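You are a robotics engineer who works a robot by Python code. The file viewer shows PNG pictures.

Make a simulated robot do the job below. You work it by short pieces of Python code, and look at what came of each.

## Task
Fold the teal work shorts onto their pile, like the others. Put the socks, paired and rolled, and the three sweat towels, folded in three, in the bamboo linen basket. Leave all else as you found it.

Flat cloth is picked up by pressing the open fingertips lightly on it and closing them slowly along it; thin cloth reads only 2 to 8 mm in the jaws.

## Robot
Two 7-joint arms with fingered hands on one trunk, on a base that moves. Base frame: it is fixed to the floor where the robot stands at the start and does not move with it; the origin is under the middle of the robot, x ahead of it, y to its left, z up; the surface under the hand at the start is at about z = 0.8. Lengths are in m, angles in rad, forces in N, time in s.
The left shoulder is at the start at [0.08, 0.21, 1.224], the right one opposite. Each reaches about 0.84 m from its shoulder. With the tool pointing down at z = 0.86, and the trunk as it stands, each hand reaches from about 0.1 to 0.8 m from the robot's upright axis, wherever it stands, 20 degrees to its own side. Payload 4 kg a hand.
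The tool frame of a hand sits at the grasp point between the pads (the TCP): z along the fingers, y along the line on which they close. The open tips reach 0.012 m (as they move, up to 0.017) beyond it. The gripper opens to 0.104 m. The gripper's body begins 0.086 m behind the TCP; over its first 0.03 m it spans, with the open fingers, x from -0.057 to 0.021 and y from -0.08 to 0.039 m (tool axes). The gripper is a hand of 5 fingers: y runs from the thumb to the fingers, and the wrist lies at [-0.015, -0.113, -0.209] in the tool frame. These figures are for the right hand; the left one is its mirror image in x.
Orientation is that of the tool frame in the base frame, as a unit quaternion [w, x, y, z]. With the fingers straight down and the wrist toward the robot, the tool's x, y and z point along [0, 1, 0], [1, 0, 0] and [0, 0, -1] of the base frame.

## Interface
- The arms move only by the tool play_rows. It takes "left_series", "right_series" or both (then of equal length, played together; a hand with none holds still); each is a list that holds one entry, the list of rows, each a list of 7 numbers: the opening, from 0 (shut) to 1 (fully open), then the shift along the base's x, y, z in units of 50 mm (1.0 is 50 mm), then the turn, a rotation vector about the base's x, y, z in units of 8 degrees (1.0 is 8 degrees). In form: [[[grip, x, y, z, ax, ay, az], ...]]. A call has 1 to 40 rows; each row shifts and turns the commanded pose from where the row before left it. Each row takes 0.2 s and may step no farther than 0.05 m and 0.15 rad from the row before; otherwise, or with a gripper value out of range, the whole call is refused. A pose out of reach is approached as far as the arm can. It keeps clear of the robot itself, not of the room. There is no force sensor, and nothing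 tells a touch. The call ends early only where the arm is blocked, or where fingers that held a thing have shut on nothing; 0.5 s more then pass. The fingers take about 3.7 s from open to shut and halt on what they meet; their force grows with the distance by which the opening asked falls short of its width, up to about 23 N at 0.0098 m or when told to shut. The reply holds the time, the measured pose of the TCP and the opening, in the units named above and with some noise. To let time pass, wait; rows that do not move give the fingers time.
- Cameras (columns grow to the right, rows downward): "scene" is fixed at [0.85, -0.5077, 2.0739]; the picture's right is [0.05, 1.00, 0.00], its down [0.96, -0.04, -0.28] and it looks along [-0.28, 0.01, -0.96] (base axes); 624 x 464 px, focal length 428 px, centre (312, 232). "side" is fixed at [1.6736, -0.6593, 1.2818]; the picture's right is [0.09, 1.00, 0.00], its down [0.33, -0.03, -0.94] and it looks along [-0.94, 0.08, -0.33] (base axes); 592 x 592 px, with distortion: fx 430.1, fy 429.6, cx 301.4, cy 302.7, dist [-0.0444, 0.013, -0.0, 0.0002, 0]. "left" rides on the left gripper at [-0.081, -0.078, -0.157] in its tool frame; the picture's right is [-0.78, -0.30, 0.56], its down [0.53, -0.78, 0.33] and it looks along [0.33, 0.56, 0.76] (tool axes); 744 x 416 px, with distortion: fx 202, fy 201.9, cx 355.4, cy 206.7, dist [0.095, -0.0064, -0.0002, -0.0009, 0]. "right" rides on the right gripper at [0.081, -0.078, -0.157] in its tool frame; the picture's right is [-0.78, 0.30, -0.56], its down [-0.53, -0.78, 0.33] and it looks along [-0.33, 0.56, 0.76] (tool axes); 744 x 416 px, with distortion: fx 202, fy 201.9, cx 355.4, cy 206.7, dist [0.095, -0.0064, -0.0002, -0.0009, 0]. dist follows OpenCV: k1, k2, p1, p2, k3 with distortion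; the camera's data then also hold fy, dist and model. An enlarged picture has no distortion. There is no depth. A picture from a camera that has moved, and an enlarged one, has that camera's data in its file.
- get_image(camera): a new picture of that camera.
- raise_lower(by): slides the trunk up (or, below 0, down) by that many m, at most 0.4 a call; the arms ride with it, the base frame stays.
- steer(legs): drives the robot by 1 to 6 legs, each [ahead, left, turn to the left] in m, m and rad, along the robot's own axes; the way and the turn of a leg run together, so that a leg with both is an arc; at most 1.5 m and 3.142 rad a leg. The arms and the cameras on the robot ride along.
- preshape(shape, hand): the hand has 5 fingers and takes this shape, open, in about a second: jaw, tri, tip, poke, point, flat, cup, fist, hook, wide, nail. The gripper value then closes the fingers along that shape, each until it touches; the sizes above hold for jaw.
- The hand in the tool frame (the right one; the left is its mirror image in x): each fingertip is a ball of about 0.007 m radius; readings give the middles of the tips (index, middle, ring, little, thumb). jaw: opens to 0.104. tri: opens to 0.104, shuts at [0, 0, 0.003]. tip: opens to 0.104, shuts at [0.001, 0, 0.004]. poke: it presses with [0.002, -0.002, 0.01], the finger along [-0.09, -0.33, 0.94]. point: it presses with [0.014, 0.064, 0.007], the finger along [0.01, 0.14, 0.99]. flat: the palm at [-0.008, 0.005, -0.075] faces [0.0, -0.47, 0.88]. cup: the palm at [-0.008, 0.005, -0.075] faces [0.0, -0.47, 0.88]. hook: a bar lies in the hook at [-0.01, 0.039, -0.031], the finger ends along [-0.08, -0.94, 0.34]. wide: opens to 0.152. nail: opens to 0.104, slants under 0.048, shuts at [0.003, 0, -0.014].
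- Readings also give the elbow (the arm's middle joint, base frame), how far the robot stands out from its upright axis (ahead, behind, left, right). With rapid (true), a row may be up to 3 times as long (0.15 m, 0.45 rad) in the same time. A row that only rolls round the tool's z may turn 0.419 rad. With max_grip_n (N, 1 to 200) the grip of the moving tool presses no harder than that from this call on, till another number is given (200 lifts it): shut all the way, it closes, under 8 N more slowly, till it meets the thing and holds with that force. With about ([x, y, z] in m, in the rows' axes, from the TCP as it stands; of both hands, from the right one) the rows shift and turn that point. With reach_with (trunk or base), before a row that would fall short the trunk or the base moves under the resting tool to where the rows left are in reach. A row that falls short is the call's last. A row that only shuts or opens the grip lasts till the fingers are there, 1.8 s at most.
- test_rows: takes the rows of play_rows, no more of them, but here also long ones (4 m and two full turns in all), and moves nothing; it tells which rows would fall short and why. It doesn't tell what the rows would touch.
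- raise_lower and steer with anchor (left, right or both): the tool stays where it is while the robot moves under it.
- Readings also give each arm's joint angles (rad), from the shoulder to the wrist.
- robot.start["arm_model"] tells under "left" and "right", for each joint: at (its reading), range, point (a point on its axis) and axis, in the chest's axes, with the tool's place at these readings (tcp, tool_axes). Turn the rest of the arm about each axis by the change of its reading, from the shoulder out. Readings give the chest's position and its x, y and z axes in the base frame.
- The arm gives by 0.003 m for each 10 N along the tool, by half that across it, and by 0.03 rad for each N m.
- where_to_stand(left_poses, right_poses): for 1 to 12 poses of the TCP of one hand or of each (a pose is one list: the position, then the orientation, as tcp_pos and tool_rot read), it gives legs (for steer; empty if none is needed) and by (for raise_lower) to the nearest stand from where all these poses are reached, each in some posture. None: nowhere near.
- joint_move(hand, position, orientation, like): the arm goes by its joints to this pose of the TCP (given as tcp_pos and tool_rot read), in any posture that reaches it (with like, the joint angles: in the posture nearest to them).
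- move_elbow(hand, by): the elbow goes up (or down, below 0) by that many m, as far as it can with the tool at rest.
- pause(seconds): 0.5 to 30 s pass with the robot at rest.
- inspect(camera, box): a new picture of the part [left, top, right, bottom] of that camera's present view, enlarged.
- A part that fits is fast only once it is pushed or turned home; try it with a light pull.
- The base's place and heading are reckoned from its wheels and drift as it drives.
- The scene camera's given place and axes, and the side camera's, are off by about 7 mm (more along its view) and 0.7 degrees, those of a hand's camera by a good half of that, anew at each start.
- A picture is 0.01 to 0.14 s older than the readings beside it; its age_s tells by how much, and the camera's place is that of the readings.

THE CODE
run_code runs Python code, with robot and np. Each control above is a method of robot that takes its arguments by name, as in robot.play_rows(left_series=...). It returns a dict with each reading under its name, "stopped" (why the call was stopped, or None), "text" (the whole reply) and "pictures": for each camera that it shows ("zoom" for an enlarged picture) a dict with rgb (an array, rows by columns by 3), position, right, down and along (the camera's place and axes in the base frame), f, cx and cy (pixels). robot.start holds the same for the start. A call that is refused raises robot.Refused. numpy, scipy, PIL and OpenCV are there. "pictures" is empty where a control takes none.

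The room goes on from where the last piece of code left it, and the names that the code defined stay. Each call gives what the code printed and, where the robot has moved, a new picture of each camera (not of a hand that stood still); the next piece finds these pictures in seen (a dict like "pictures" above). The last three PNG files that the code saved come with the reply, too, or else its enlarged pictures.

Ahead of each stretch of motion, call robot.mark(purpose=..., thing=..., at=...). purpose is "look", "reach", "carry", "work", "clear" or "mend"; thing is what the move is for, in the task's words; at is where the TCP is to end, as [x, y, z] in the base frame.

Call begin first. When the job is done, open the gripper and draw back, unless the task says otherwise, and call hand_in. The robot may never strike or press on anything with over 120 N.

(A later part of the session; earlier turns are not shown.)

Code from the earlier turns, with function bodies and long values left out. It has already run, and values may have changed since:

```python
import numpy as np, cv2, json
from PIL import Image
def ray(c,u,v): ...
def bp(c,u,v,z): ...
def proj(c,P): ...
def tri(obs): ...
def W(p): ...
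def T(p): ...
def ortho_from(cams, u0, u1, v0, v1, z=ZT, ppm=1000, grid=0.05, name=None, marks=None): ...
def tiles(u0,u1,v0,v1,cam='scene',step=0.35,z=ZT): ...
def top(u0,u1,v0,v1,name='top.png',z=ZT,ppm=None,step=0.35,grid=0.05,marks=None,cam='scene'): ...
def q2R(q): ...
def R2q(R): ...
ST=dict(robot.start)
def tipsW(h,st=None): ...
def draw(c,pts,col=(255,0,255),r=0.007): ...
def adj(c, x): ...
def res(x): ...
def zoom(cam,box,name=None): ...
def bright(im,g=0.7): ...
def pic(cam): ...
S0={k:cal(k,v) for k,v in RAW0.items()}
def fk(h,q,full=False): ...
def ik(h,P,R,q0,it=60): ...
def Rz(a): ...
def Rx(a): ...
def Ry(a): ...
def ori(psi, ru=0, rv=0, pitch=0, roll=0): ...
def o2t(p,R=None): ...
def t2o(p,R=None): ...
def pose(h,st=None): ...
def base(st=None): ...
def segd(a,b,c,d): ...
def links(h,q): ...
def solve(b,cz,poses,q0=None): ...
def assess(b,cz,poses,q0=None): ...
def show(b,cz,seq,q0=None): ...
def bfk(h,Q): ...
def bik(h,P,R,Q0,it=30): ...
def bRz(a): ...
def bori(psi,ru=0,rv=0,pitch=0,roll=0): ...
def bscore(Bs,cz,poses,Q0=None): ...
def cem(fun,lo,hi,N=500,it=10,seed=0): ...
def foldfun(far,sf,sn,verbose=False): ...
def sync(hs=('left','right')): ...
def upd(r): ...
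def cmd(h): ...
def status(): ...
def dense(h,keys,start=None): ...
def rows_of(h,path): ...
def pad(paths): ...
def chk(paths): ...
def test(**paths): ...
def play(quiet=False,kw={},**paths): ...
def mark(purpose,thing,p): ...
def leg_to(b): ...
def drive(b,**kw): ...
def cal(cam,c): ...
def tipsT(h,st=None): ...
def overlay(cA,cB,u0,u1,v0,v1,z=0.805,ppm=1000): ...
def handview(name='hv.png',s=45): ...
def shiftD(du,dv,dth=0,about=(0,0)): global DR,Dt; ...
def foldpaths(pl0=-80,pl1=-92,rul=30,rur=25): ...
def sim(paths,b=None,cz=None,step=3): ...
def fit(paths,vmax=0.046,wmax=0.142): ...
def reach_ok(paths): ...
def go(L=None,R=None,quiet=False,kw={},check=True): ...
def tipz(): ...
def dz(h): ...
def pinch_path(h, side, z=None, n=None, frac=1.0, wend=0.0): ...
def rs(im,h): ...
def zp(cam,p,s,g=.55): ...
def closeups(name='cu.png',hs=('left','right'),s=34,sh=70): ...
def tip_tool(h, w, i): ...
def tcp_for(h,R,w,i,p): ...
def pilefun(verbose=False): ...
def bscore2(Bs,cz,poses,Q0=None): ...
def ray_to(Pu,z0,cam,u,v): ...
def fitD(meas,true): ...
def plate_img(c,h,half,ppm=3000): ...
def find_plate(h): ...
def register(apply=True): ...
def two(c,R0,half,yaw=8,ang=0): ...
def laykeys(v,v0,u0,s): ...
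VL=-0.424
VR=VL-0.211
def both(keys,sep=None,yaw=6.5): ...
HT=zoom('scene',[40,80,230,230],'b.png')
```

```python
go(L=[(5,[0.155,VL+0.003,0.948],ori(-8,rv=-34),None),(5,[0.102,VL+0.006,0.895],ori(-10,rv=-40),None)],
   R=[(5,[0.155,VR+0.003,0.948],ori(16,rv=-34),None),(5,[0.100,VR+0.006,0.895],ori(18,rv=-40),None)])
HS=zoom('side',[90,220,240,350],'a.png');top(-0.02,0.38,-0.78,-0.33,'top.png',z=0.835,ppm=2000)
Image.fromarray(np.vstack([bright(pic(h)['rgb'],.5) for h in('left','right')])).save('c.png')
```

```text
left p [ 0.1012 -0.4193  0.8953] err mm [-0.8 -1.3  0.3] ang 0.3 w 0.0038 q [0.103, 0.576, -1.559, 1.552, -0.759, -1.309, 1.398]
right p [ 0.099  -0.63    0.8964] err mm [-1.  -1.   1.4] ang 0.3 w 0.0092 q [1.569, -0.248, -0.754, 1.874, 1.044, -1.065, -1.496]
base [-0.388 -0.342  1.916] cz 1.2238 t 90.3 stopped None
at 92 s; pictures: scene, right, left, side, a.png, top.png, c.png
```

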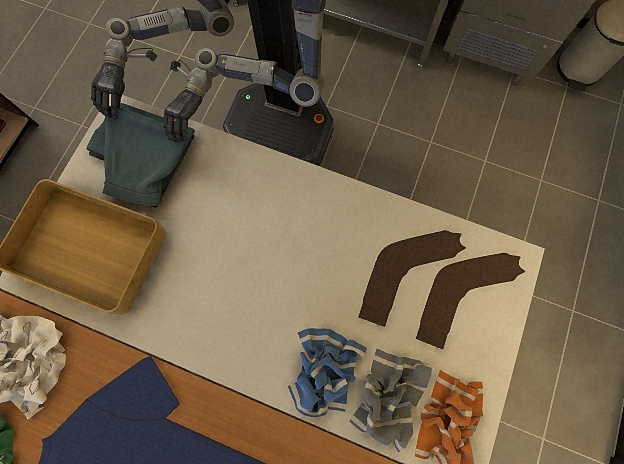

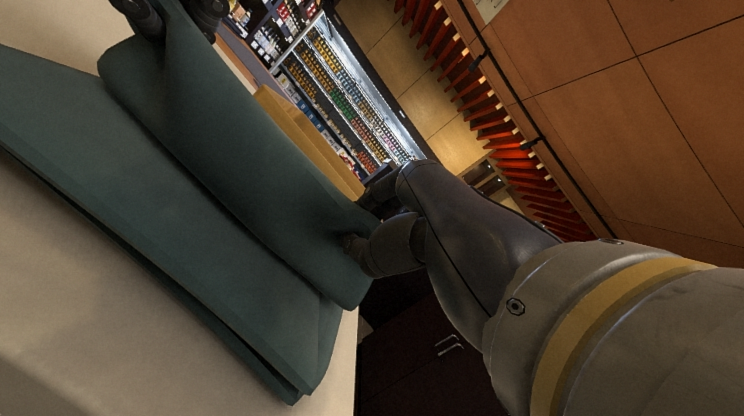

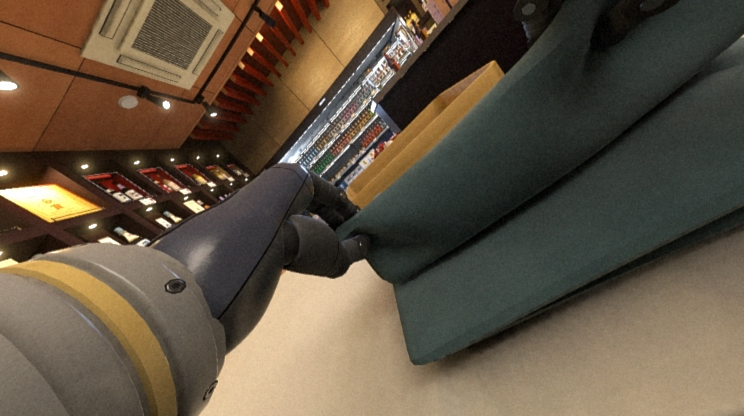

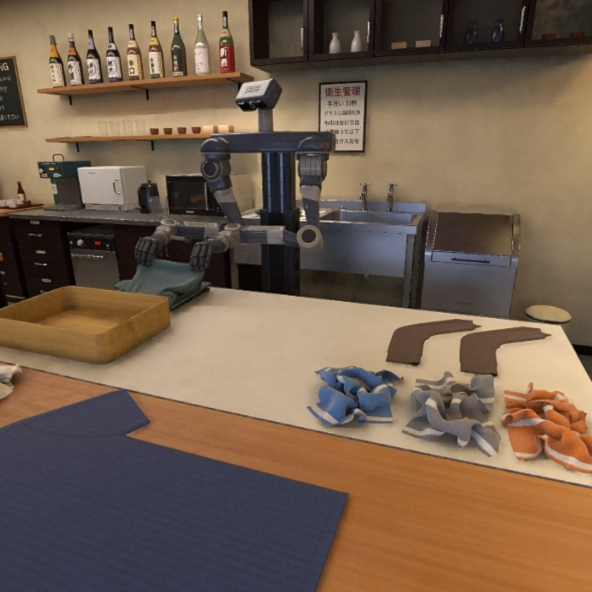

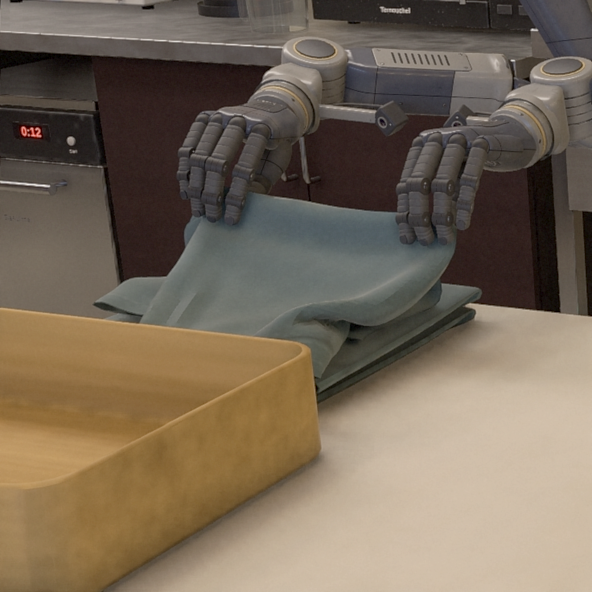

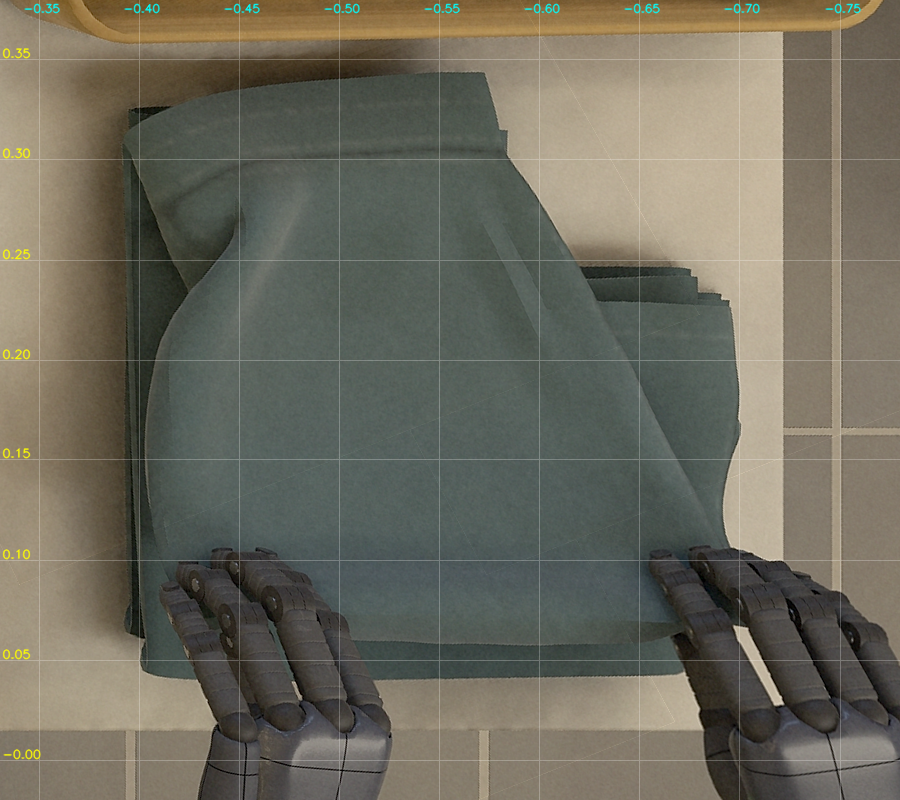

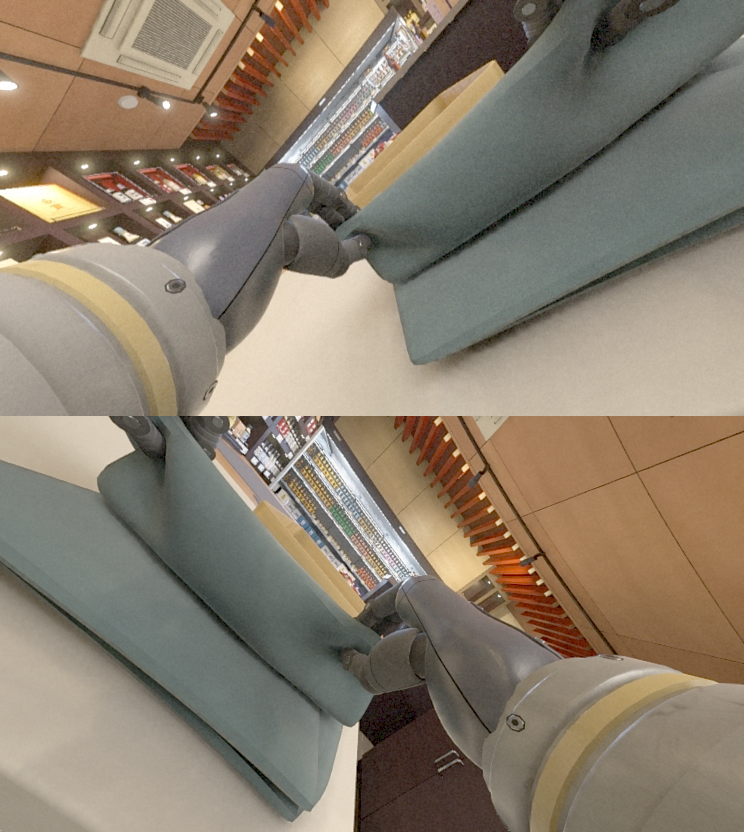

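```python
go(L=[(4,[0.074,VL+0.003,0.872],ori(-9,rv=-44),None),(3,[0.058,VL+0.002,0.862],ori(-8,rv=-46),None)],
   R=[(4,[0.074,VR+0.003,0.872],ori(14,rv=-44),None),(3,[0.060,VR+0.002,0.862],ori(12,rv=-46),None)])
HS=zoom('side',[90,220,240,350],'a.png');top(-0.02,0.38,-0.78,-0.33,'top.png',z=0.835,ppm=2000)
Image.fromarray(np.vstack([bright(pic(h)['rgb'],.5) for h in('left','right')])).save('c.png')
```

```text
left p [ 0.0576 -0.4231  0.8631] err mm [-0.4 -1.1  1.1] ang 0.3 w 0.0038 q [0.079, 0.456, -1.67, 1.463, -1.005, -1.401, 1.59]
right p [ 0.0592 -0.6337  0.8634] err mm [-0.8 -0.7  1.4] ang 0.3 w 0.0092 q [1.51, -0.41, -0.459, 1.794, 1.316, -1.133, -1.824]
base [-0.388 -0.342  1.916] cz 1.2233 t 93.4 stopped None
at 93 s; pictures: scene, right, left, side, a.png, top.png, c.png
```

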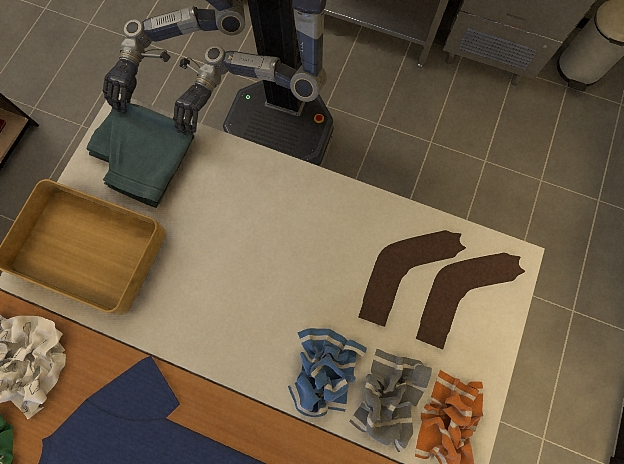

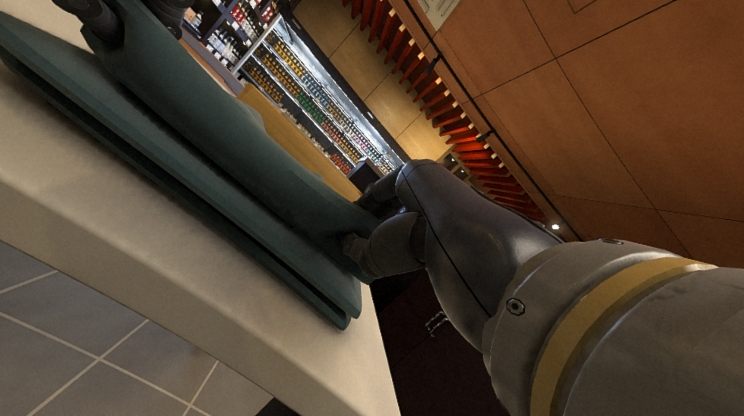

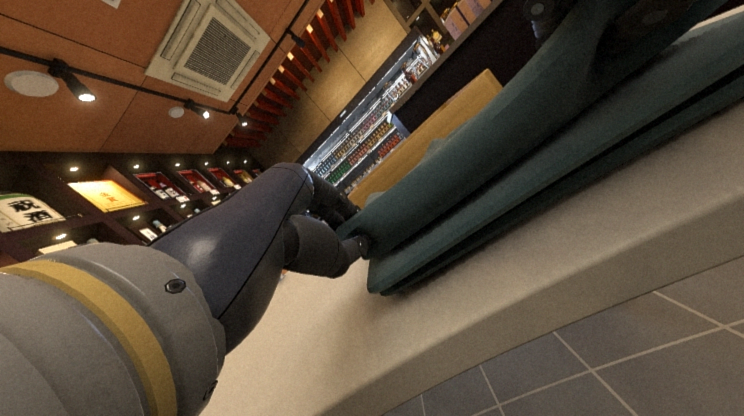

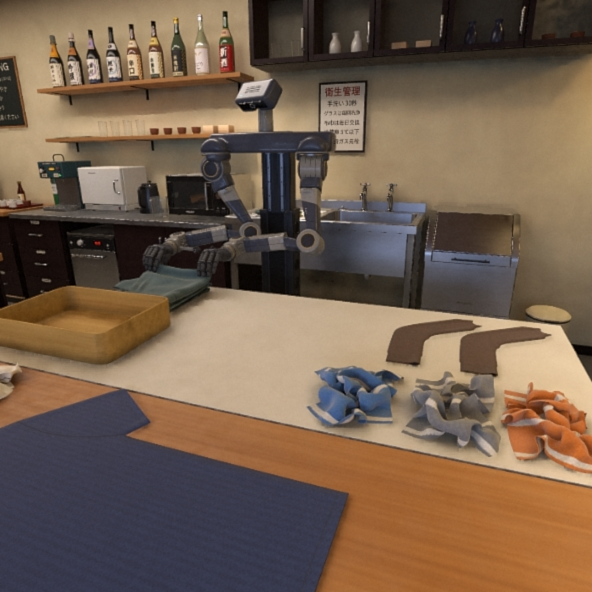

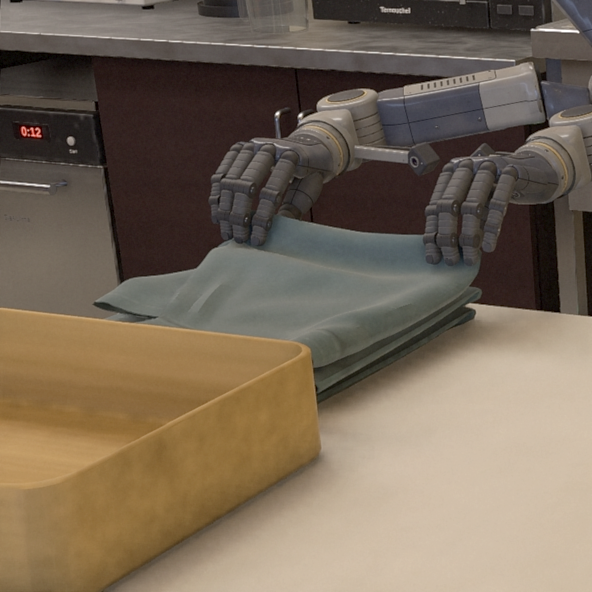

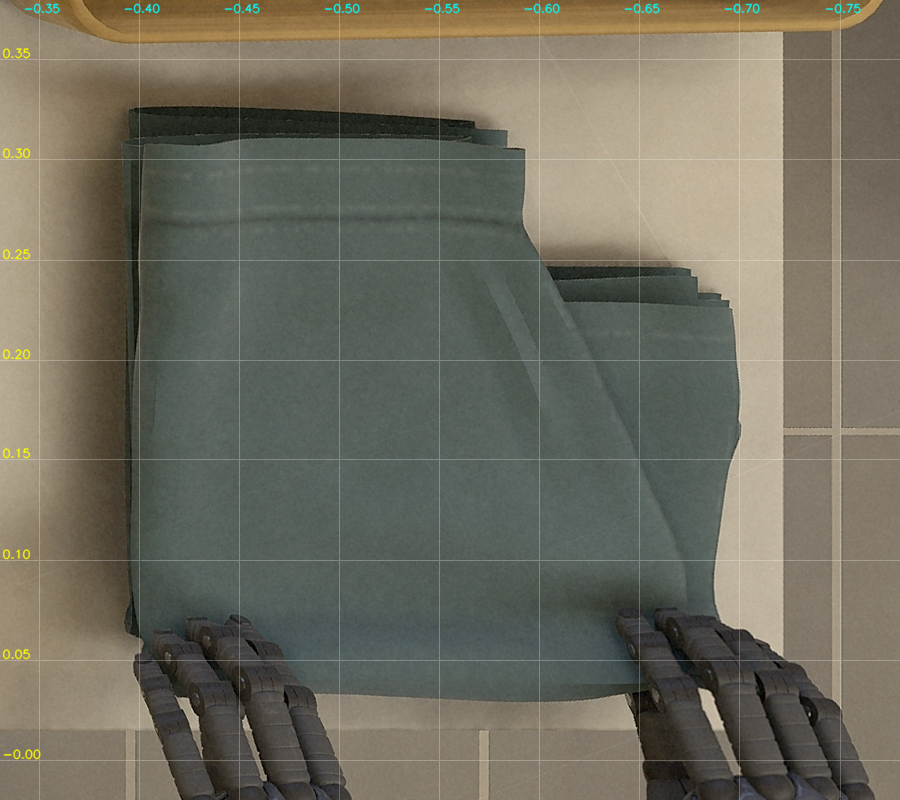

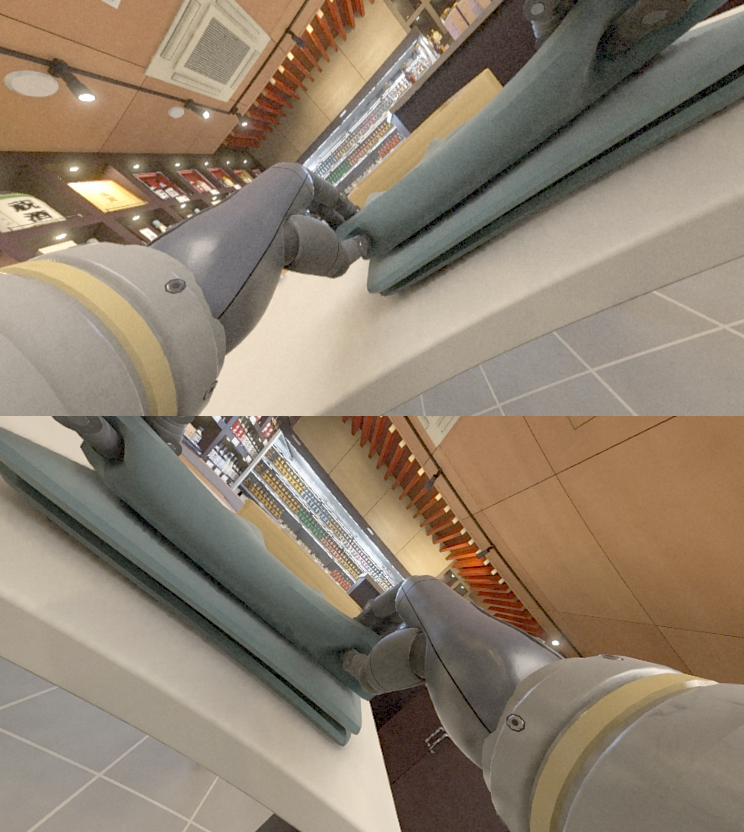

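```python
mark('clear','teal work shorts',[0.03,-0.60,0.96])
go(L=[(7,[0.052,VL+0.002,0.867],None,0.045),(4,[0.008,VL+0.006,0.880],ori(-8,rv=-42),0.062),(6,[0.0,VL+0.06,0.955],ori(-8,rv=-20),0.07)],
   R=[(7,[0.054,VR+0.002,0.867],None,0.045),(4,[0.010,VR+0.0,0.880],ori(12,rv=-42),0.062),(6,[0.0,VR+0.02,0.955],ori(8,rv=-20),0.07)])
HS=zoom('side',[90,220,240,350],'a.png');top(-0.02,0.38,-0.78,-0.33,'top.png',z=0.835,ppm=2000)
CS=top(0.0,0.46,0.22,0.75,'b.png',z=0.804,ppm=2000,grid=0.025)
```

```text
left p [-0.0005 -0.3654  0.9558] err mm [-0.5 -1.4  0.8] ang 0.5 w 0.0692 q [0.188, 0.457, -1.435, 2.082, -0.443, -1.691, 0.981]
right p [-0.0002 -0.6162  0.9561] err mm [-0.2 -1.2  1.1] ang 0.4 w 0.0729 q [1.386, -0.264, -0.593, 2.365, 0.59, -1.466, -0.834]
base [-0.388 -0.342  1.916] cz 1.2237 t 97.6 stopped None
at 98 s; pictures: scene, right, left, side, a.png, top.png, b.png
```

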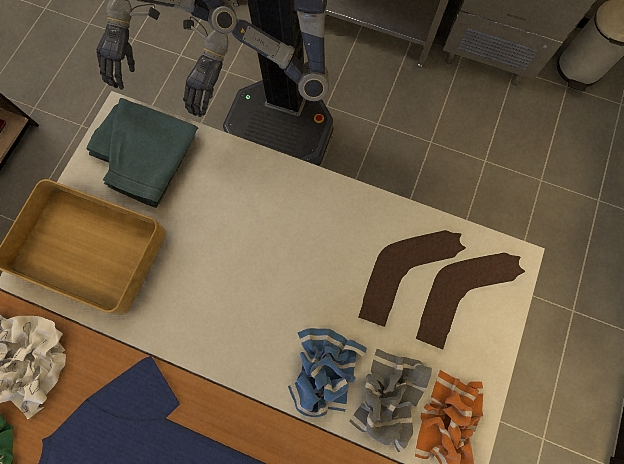

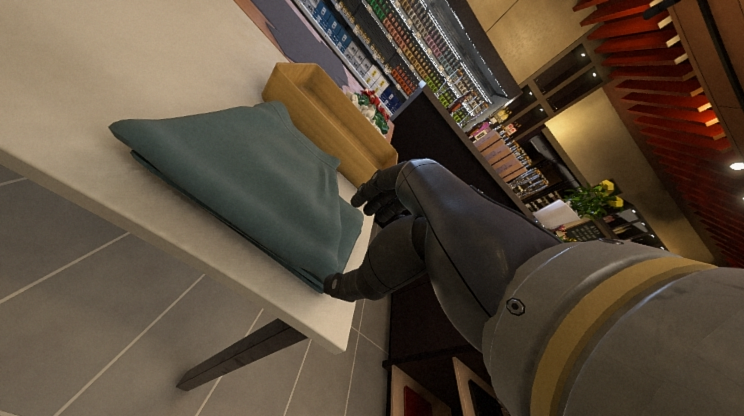

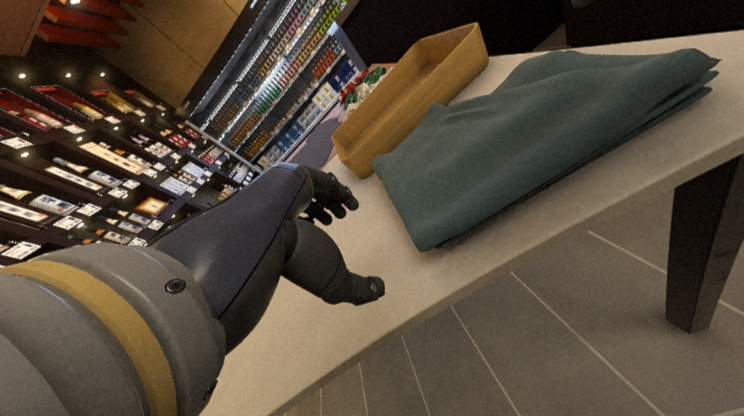

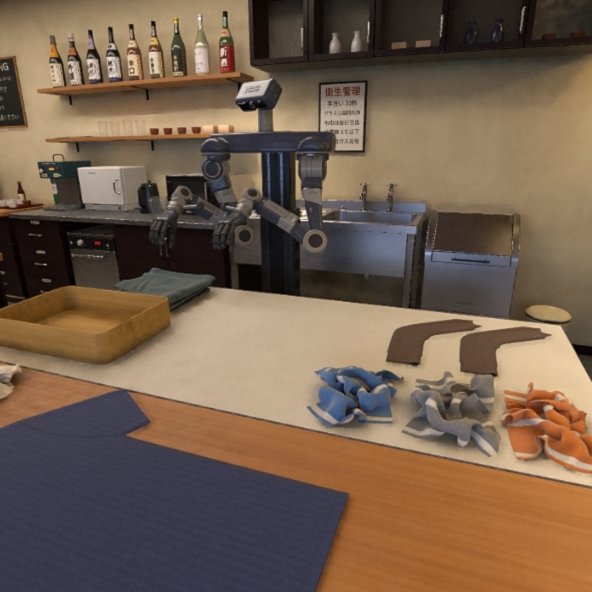

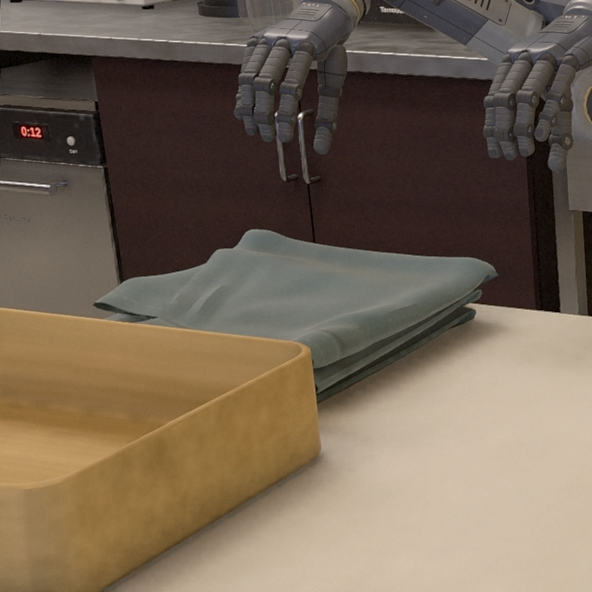

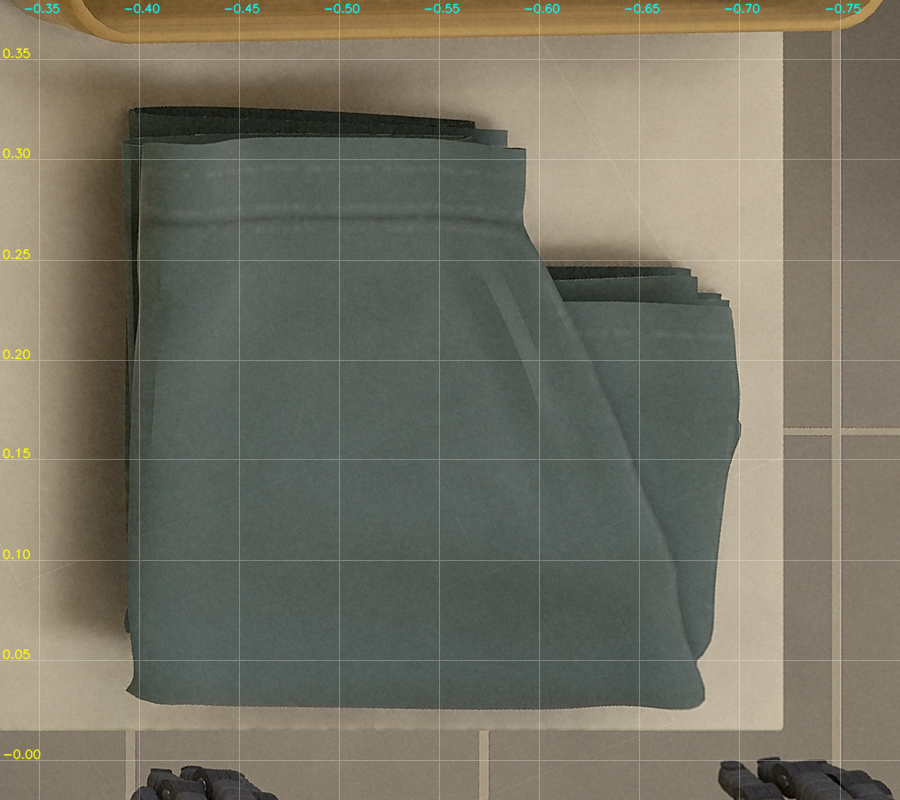

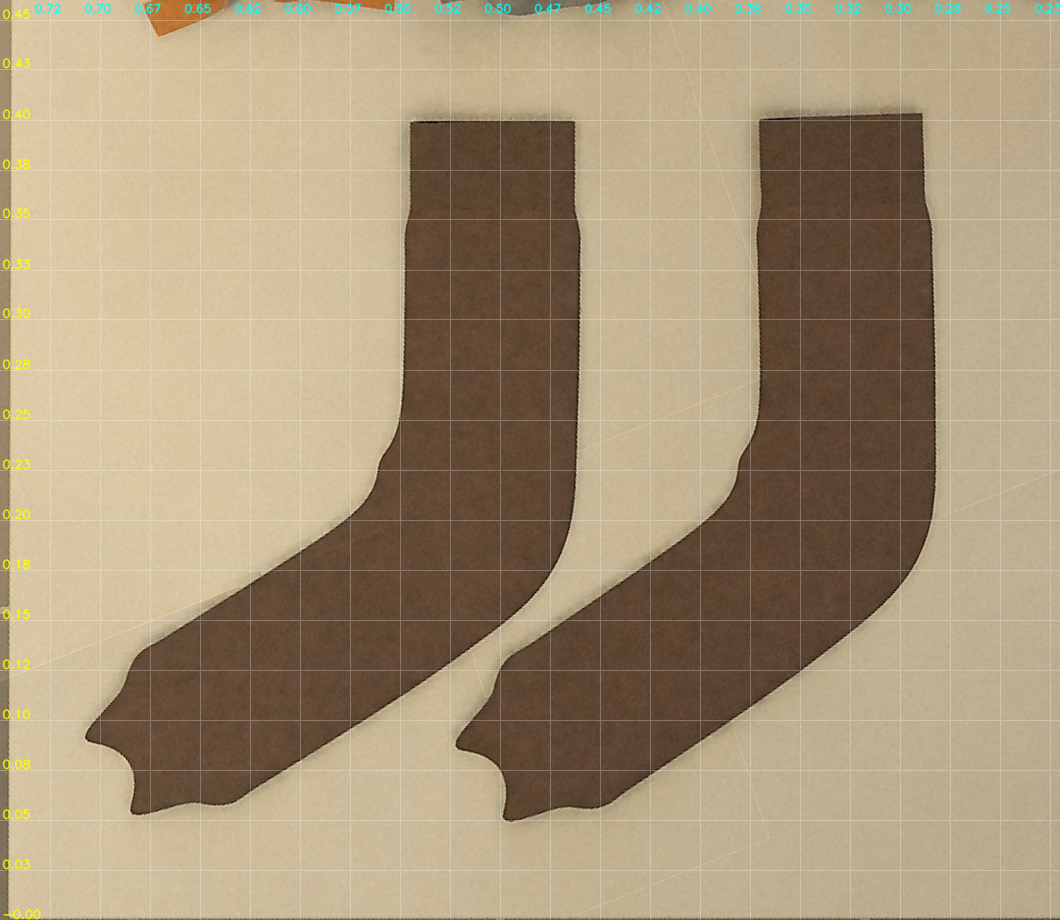

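```python
print('shelf',[np.round(T(bp(S0['left'],*uv,0)),2) for uv in[(303,330),(297,410)]])
QL0=robot.start['left_joint angles'];QR0=robot.start['right_joint angles']
def sockfun(verbose=False,pm=-60):
    def f(X):
        bu,bv,th,cz=X.T;N=len(X);o=np.ones(N);Bs=np.c_[bu,bv,th]
        Q={'left':np.tile(QL0,(N,1)),'right':np.tile(QR0,(N,1))};sc=np.full(N,9.)
        for dv,z in[(0,.815),(-0.22,.9),(-.178,.82)]:
            s,Q=bscore2(Bs,cz,{'left':(np.array([.118,.617+dv,z]),bori(-56*o)),'right':(np.array([.31,.509+dv,z]),bori(8*o))},Q);sc=np.minimum(sc,s)
            if verbose:print(s,{h:np.round(Q[h],2) for h in Q})
        Q={'left':Q['left']}
        for p,ps in[([.11,.46,.83],-56),([.17,.37,.83],-35),([.25,.33,.83],0)]:
            for pt in(45,-10,pm,-10):
                s,Q=bscore2(Bs,cz,{'left':(np.array(p),bori(ps*o,pitch=pt))},Q);sc=np.minimum(sc,s)
                if verbose and pt!=-10:print(ps,pt,s,np.round(Q['left'],2))
        return np.minimum(sc,0.3)-0.3*abs(cz-1.224)
    return f
b=cem(sockfun(),[-.45,0.1,-50,1.2],[-.17,.7,60,1.45],N=250,it=7);print(b);sockfun(True)(b[1][None])
```

```text
shelf [array([-0.3,  1.6,  0. ]), array([-0.68,  1.55,  0.  ])]
(np.float64(0.03298938029207058), array([-0.1806,  0.3716, -8.7163,  1.3147]))
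[0.0616] {'left': array([[-0.61, -0.68,  0.85,  1.74,  1.17, -1.07, -1.35]]), 'right': array([[ 1.81, -0.92, -1.71,  0.7 , -1.34, -0.56,  0.49]])}
[0.0835] {'left': array([[-0.53, -0.42,  0.15,  2.12,  0.34, -1.12, -0.47]]), 'right': array([[ 1.76, -0.72, -1.65,  1.52, -0.44, -1.  , -0.47]])}
[0.0602] {'left': array([[-0.5 , -0.52,  0.24,  1.89,  0.55, -0.87, -0.75]]), 'right': array([[ 1.74, -0.68, -1.61,  1.24, -0.5 , -0.72, -0.33]])}
-56 45 [0.1883] [[ 0.08 -0.53  0.34  1.41  1.82 -1.3  -2.22]]
-56 -60 [0.0616] [[-0.25  0.18 -0.3   1.38 -0.06 -1.95 -0.3 ]]
-35 45 [0.1884] [[-1.02 -0.54  0.13  1.44  0.79  0.63 -0.54]]
-35 -60 [0.3373] [[ 0.06  0.79 -1.29  0.92  0.94 -1.67  0.39]]
0 45 [0.1884] [[ 0.66  0.19 -1.98  1.15 -1.34 -1.34  2.04]]
0 -60 [0.1093] [[-0.08  0.91 -0.97  0.48  1.01 -1.55  0.61]]
at 98 s; pictures: none, as the robot has not moved
```

```python
def scan(h,psr,cz,pts=(0,25,45,25,-10,-35,-60)):
    xs,ys=np.meshgrid(np.arange(.25,.72,.05),np.arange(-.3,.56,.05)*(1 if h=='left' else -1));xs=xs.ravel();ys=ys.ravel();N=len(xs);o=np.ones(N)
    Bs=np.c_[0*o+0.5,0*o,0*o];Q={h:np.tile(QL0 if h=='left' else QR0,(N,1))};sc=np.full(N,9.)
    for pt in pts:
        s,Q=bscore2(Bs,cz,{h:(np.c_[xs+0.5,ys,0.83*o],bori(psr*o,pitch=pt))},Q);sc=np.minimum(sc,s)
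    i=np.argsort(-sc)[:3];return [(round(sc[k],2),round(xs[k],2),round(ys[k],2)) for k in i],(sc>0.15).sum()
for cz in(1.224,1.3,1.38):
    for psr in(30,0,-30,-60,-90):
        r,n=scan('left',psr,cz);print(cz,psr,[tuple(map(float,x)) for x in r],n)
```

```text
1.224 30 [(0.19, 0.4, 0.45), (0.19, 0.35, 0.45), (0.19, 0.3, 0.45)] 24
1.224 0 [(0.19, 0.4, 0.25), (0.19, 0.35, 0.25), (0.19, 0.45, 0.25)] 15
1.224 -30 [(0.19, 0.45, 0.1), (0.19, 0.45, 0.25), (0.19, 0.45, 0.2)] 14
1.224 -60 [(0.19, 0.45, 0.05), (0.19, 0.5, 0.15), (0.19, 0.45, 0.2)] 9
1.224 -90 [(0.19, 0.4, -0.05), (0.19, 0.4, -0.0), (0.19, 0.4, 0.05)] 9
1.3 30 [(0.19, 0.25, 0.45), (0.19, 0.45, 0.1), (0.19, 0.45, 0.15)] 22
1.3 0 [(0.19, 0.4, 0.25), (0.19, 0.35, 0.25), (0.19, 0.3, 0.25)] 19
1.3 -30 [(0.19, 0.4, 0.15), (0.19, 0.4, 0.05), (0.19, 0.35, 0.15)] 25
1.3 -60 [(0.19, 0.25, -0.1), (0.19, 0.4, 0.1), (0.19, 0.4, 0.15)] 20
1.3 -90 [(0.19, 0.35, -0.05), (0.19, 0.35, -0.0), (0.19, 0.25, -0.1)] 16
1.38 30 [(0.19, 0.4, 0.1), (0.19, 0.4, 0.15), (0.19, 0.35, 0.15)] 16
1.38 0 [(0.19, 0.35, 0.25), (0.19, 0.35, 0.05), (0.19, 0.35, 0.1)] 10
1.38 -30 [(0.19, 0.25, 0.15), (0.19, 0.3, 0.25), (0.19, 0.3, 0.05)] 19
1.38 -60 [(0.19, 0.25, 0.05), (0.19, 0.25, -0.0), (0.19, 0.25, -0.05)] 19
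1.38 -90 [(0.19, 0.25, -0.05), (0.19, 0.3, -0.0), (0.19, 0.25, -0.0)] 10
at 98 s; pictures: none, as the robot has not moved
```

```python
def sockfun(verbose=False,pm=-60):
    def f(X):
        bu,bv,th,cz=X.T;N=len(X);o=np.ones(N);Bs=np.c_[bu,bv,th]
        Q={'left':np.tile(QL0,(N,1)),'right':np.tile(QR0,(N,1))};sc=np.full(N,9.)
        for dv,z in[(0,.815),(-0.22,.9),(-.178,.82)]:
            s,Q=bscore2(Bs,cz,{'left':(np.array([.118,.617+dv,z]),bori(-56*o)),'right':(np.array([.31,.509+dv,z]),bori(8*o))},Q);sc=np.minimum(sc,s+.1)
            if verbose:print(s,{h:np.round(Q[h],2) for h in Q})
        for p,ps in[([.12,.44,.835],-56),([.17,.37,.835],-30),([.21,.34,.835],0)]:
            Q={'left':np.tile(QL0,(N,1))}
            for pt in(0,38,-10,-35,pm):
                s,Q=bscore2(Bs,cz,{'left':(np.array(p),bori(ps*o,pitch=pt))},Q);sc=np.minimum(sc,s)
                if verbose and pt in(38,pm):print(ps,pt,s,np.round(Q['left'],2))
        return np.minimum(sc,0.3)-0.3*abs(cz-1.224)
    return f
b=cem(sockfun(),[-.33,0.12,-15,1.22],[-.16,.42,35,1.38],N=200,it=6);print(b);sockfun(True)(b[1][None])
```

```text
(np.float64(0.1415754048713813), array([ -0.168 ,   0.4133, -10.3794,   1.3528]))
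[0.0909] {'left': array([[-0.96, -0.91,  0.6 ,  1.69,  1.3 , -0.52, -1.15]]), 'right': array([[ 1.78, -0.84, -1.63,  0.74, -1.24, -0.47,  0.37]])}
[0.0858] {'left': array([[-0.66, -0.41,  0.07,  1.99,  0.18, -0.95, -0.25]]), 'right': array([[ 1.77, -0.62, -1.6 ,  1.49, -0.29, -0.95, -0.57]])}
[0.0802] {'left': array([[-0.65, -0.49,  0.17,  1.76,  0.38, -0.68, -0.49]]), 'right': array([[ 1.76, -0.59, -1.57,  1.19, -0.33, -0.66, -0.47]])}
-56 38 [0.3499] [[-1.13 -0.71  0.24  1.42  0.19  0.57  0.03]]
-56 -60 [0.1908] [[-0.89  0.3   0.38  1.14 -0.21 -1.82 -0.26]]
-30 38 [0.3498] [[-1.11 -0.4   0.03  1.37 -1.85 -0.74  2.19]]
-30 -60 [0.2686] [[-0.7   0.6   0.42  0.75 -0.21 -1.72  0.07]]
0 38 [0.3147] [[-0.99  0.   -0.23  1.08 -1.41 -1.3   2.01]]
0 -60 [0.1899] [[-0.45  0.66  0.14  0.62  0.12 -1.63  0.52]]
at 98 s; pictures: none, as the robot has not moved
```

```python
def sockfun(verbose=False,pm=-60):
    def f(X):
        bu,bv,th,cz=X.T;N=len(X);o=np.ones(N);Bs=np.c_[bu,bv,th]
        Q={'left':np.tile(QL0,(N,1)),'right':np.tile(QR0,(N,1))};sc=np.full(N,9.)
        for dv,z in[(-0.2,.815),(-0.22,.9),(-.178,.82)]:
            s,Q=bscore2(Bs,cz,{'left':(np.array([.118,.617+dv,z]),bori(-56*o)),'right':(np.array([.31,.509+dv,z]),bori(8*o))},Q);sc=np.minimum(sc,s+.05)
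            if verbose:print(s,{h:np.round(Q[h],2) for h in Q})
        for p,ps in[([.12,.44,.835],-56),([.17,.37,.835],-30),([.21,.34,.835],0)]:
            Q={'left':np.tile(QL0,(N,1))}
            for pt in(0,38,-10,-35,pm):
                s,Q=bscore2(Bs,cz,{'left':(np.array(p),bori(ps*o,pitch=pt))},Q);sc=np.minimum(sc,s)
                sc=np.minimum(sc,-Q['left'][:,5]-0.15)
                if verbose and pt in(38,pm):print(ps,pt,s,np.round(Q['left'],2))
        return np.minimum(sc,0.3)-0.3*abs(cz-1.224)
    return f
b=cem(sockfun(),[-.33,0.12,-25,1.22],[-.18,.36,25,1.38],N=200,it=6);print(b);sockfun(True)(b[1][None])
sockfun(True)(np.array([[-.25,.26,0,1.3]]))
```

```text
(np.float64(0.1260181159422149), array([-0.1904,  0.197 , 15.8146,  1.2528]))
[0.0893] {'left': array([[-0.93, -0.09,  0.98,  1.78,  0.69, -1.54, -1.25]]), 'right': array([[ 1.77, -0.74, -1.65,  1.4 , -0.83, -0.86,  0.15]])}
[0.0932] {'left': array([[-0.72,  0.07,  0.78,  2.  ,  0.59, -1.83, -1.1 ]]), 'right': array([[ 1.77, -0.83, -1.72,  1.63, -0.82, -1.08, -0.01]])}
[0.0847] {'left': array([[-0.66, -0.02,  0.84,  1.77,  0.65, -1.64, -1.34]]), 'right': array([[ 1.78, -0.79, -1.68,  1.35, -0.91, -0.85,  0.21]])}
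-56 38 [0.2601] [[-0.69 -0.03  1.23  1.44  1.3  -1.75 -1.77]]
-56 -60 [0.2235] [[-1.21  0.61  1.16  1.37 -0.93 -1.78 -1.22]]
-30 38 [0.3498] [[-0.67 -0.43  0.48  1.69  1.67 -0.6  -1.64]]
-30 -60 [0.2115] [[-0.95  0.86  1.09  0.94 -0.99 -1.8  -0.67]]
0 38 [0.3499] [[-0.63 -0.34 -0.02  1.69 -1.43 -0.37  1.51]]
0 -60 [0.1692] [[-0.66  0.93  0.79  0.66 -0.64 -1.84 -0.07]]
[-1.6654] {'left': array([[-0.97, -0.25,  0.95,  1.69,  0.76, -1.19, -1.06]]), 'right': array([[ 1.86, -0.87, -1.64,  0.98, -0.87, -0.61, -0.1 ]])}
[-1.0072] {'left': array([[-0.94, -0.13,  0.98,  1.94,  0.64, -1.48, -0.92]]), 'right': array([[ 1.86, -0.94, -1.71,  1.24, -0.8 , -0.85, -0.23]])}
[-1.6562] {'left': array([[-0.9 , -0.22,  0.99,  1.69,  0.77, -1.27, -1.15]]), 'right': array([[ 1.86, -0.9 , -1.65,  0.93, -0.97, -0.6 ,  0.  ]])}
-56 38 [0.3498] [[-0.71 -0.3   1.03  1.36  1.66 -1.3  -1.87]]
-56 -60 [0.3594] [[-1.03  0.65  1.27  1.19 -0.98 -1.65 -1.05]]
-30 38 [0.3499] [[-1.28 -0.6   0.6   1.54  0.56  0.26 -0.16]]
-30 -60 [0.248] [[-0.7   0.9   1.19  0.71 -1.05 -1.64 -0.49]]
0 38 [0.3499] [[-0.88 -0.24  0.19  1.46 -1.54 -0.66  1.8 ]]
0 -60 [0.0444] [[-0.36  0.95  0.7   0.37 -0.54 -1.66  0.11]]
at 98 s; pictures: none, as the robot has not moved
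```

```python
print(ST['stands out'],o2t(ST['left_elbow']),o2t(ST['right_elbow']))
mark('reach','socks',[0.31,0.509,0.82])
drive([-0.215,0.40,16])
r=robot.raise_lower(by=0.045);upd(r);sync();status()
register();register(False);handview()
```

```text
[0.44, 0.27, 0.32, 0.36] [-0.1918 -0.0802  0.953 ] [-0.3311 -0.4592  0.938 ]
left p [0.1643 0.4619 0.9563] err mm [0. 0. 0.] ang 0.0 w 0.0692 q [0.182, 0.461, -1.431, 2.079, -0.447, -1.695, 0.983]
right p [0.2234 0.2185 0.9562] err mm [0. 0. 0.] ang 0.0 w 0.0729 q [1.388, -0.262, -0.59, 2.363, 0.599, -1.466, -0.834]
base [-0.215  0.394 15.838] cz 1.2237 t 101.9 stopped None
left p [0.1641 0.4631 1.0005] err mm [0. 0. 0.] ang 0.0 w 0.0692 q [0.182, 0.459, -1.433, 2.079, -0.447, -1.696, 0.983]
right p [0.2239 0.2199 1.0009] err mm [0. 0. 0.] ang 0.0 w 0.0729 q [1.388, -0.26, -0.592, 2.361, 0.599, -1.466, -0.831]
base [-0.215  0.395 15.838] cz 1.2683 t 103.0 stopped None
left off mm [-3.7  2. ] ncc 0.81
right off mm [-1.4  4.9] ncc 0.89
shift [-0.0025  0.0035] turn 0.6134627505714312
left off mm [-0.1 -0.9] ncc 0.79
right off mm [-0.3  1.1] ncc 0.89
at 103 s; pictures: scene, right, left, side, hv.png
```

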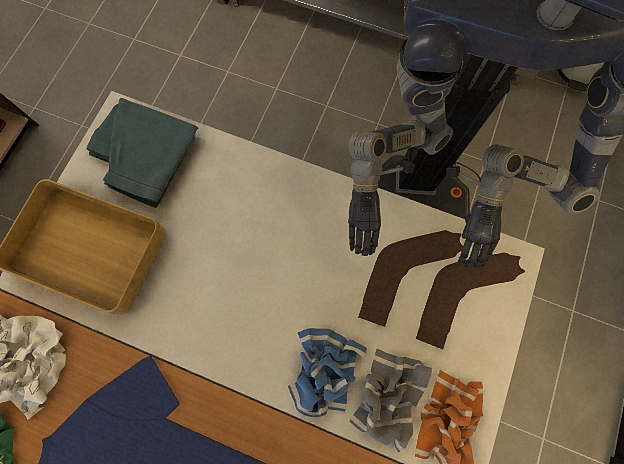

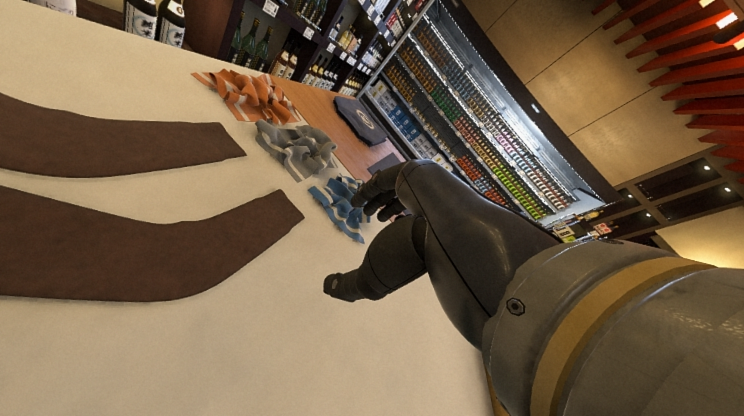

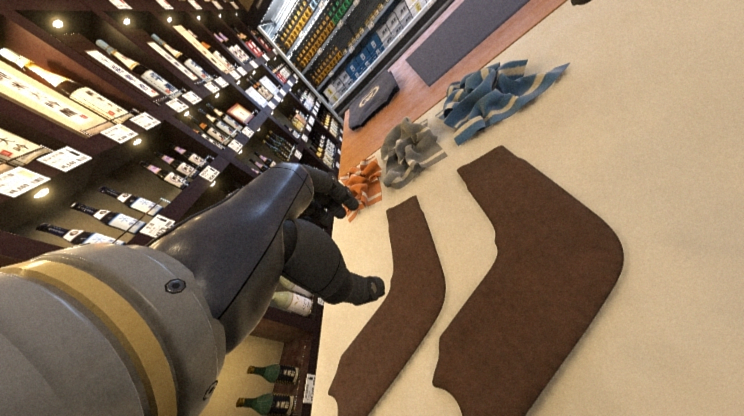

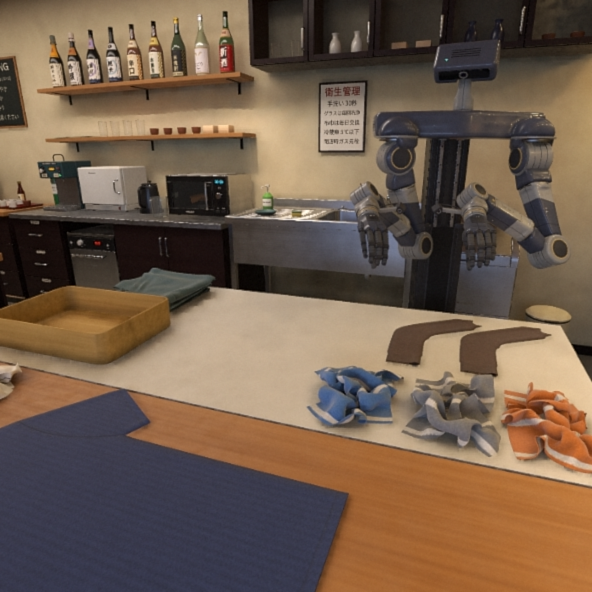

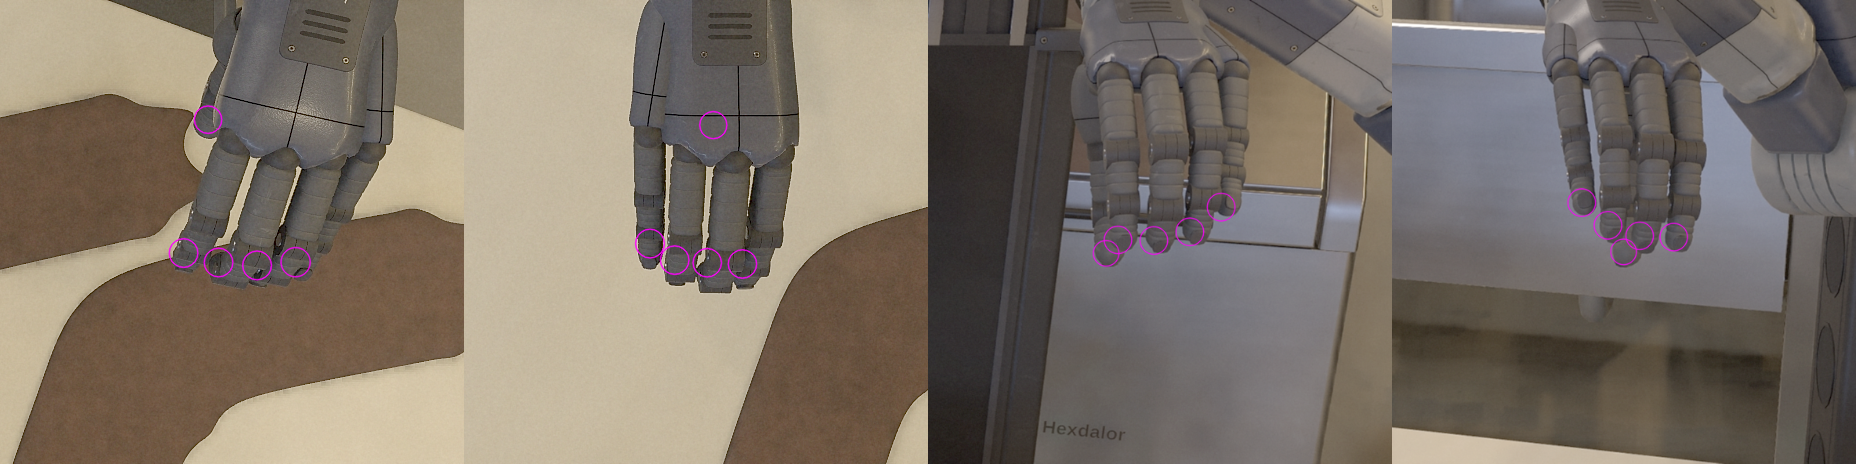

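```python
RL=ori(-56,pitch=1);RR=ori(5,pitch=0.5)
L=[(8,[0.11,0.615,0.89],ori(-45,pitch=-2),0.055),(4,[0.107,0.629,0.835],RL,0.05),(4,[0.107,0.629,0.8125],None,None)]
R=[(8,[0.305,0.47,0.90],ori(8,pitch=3),0.055),(4,[0.322,0.509,0.835],RR,0.05),(4,[0.322,0.509,0.8125],None,None)]
sim(dict(left=dense('left',L),right=dense('right',R)))
go(L,R);tipz();closeups()
```

```text
2 {'left': (0.0, 0.37, 3.0, 2.19, 1.01), 'right': (0.0, 0.4, 3.0, 2.16, 0.97), 'gap': 0.099}
5 {'left': (0.0, 0.52, 3.0, 2.04, 1.06), 'right': (0.0, 0.58, 5.0, 1.82, 0.99), 'gap': 0.091}
8 {'left': (0.0, 0.61, 0.0, 1.87, 1.08), 'right': (0.0, 0.63, 5.0, 1.52, 1.01), 'gap': 0.096}
11 {'left': (0.0, 0.57, 0.0, 1.72, 1.07), 'right': (0.0, 0.75, 5.0, 1.28, 1.01), 'gap': 0.102}
14 {'left': (0.0, 0.56, 0.0, 1.66, 1.06), 'right': (0.0, 0.8, 5.0, 1.23, 1.01), 'gap': 0.102}
15 {'left': (0.0, 0.55, 0.0, 1.66, 1.06), 'right': (0.0, 0.81, 5.0, 1.22, 1.01), 'gap': 0.102}
left p [0.1069 0.6294 0.8138] err mm [-0.1  0.4  1.3] ang 0.2 w 0.0503 q [1.265, 0.881, -1.998, 1.672, 1.311, -0.803, -0.853]
right p [0.3214 0.5098 0.8138] err mm [-0.6  0.8  1.3] ang 0.4 w 0.0503 q [0.194, 0.583, -1.091, 1.241, -0.073, -1.204, 1.114]
base [-0.219  0.394 16.452] cz 1.2693 t 106.9 stopped None
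left tips z [0.8106 0.8098 0.8146 0.8265 0.8102] tool z [0.0038, 0.0046, -0.0001, -0.012, 0.0029]
right tips z [0.8098 0.81   0.8147 0.8261 0.8106] tool z [0.0044, 0.0043, -0.0004, -0.0117, 0.0028]
at 107 s; pictures: scene, right, left, side, cu.png
```

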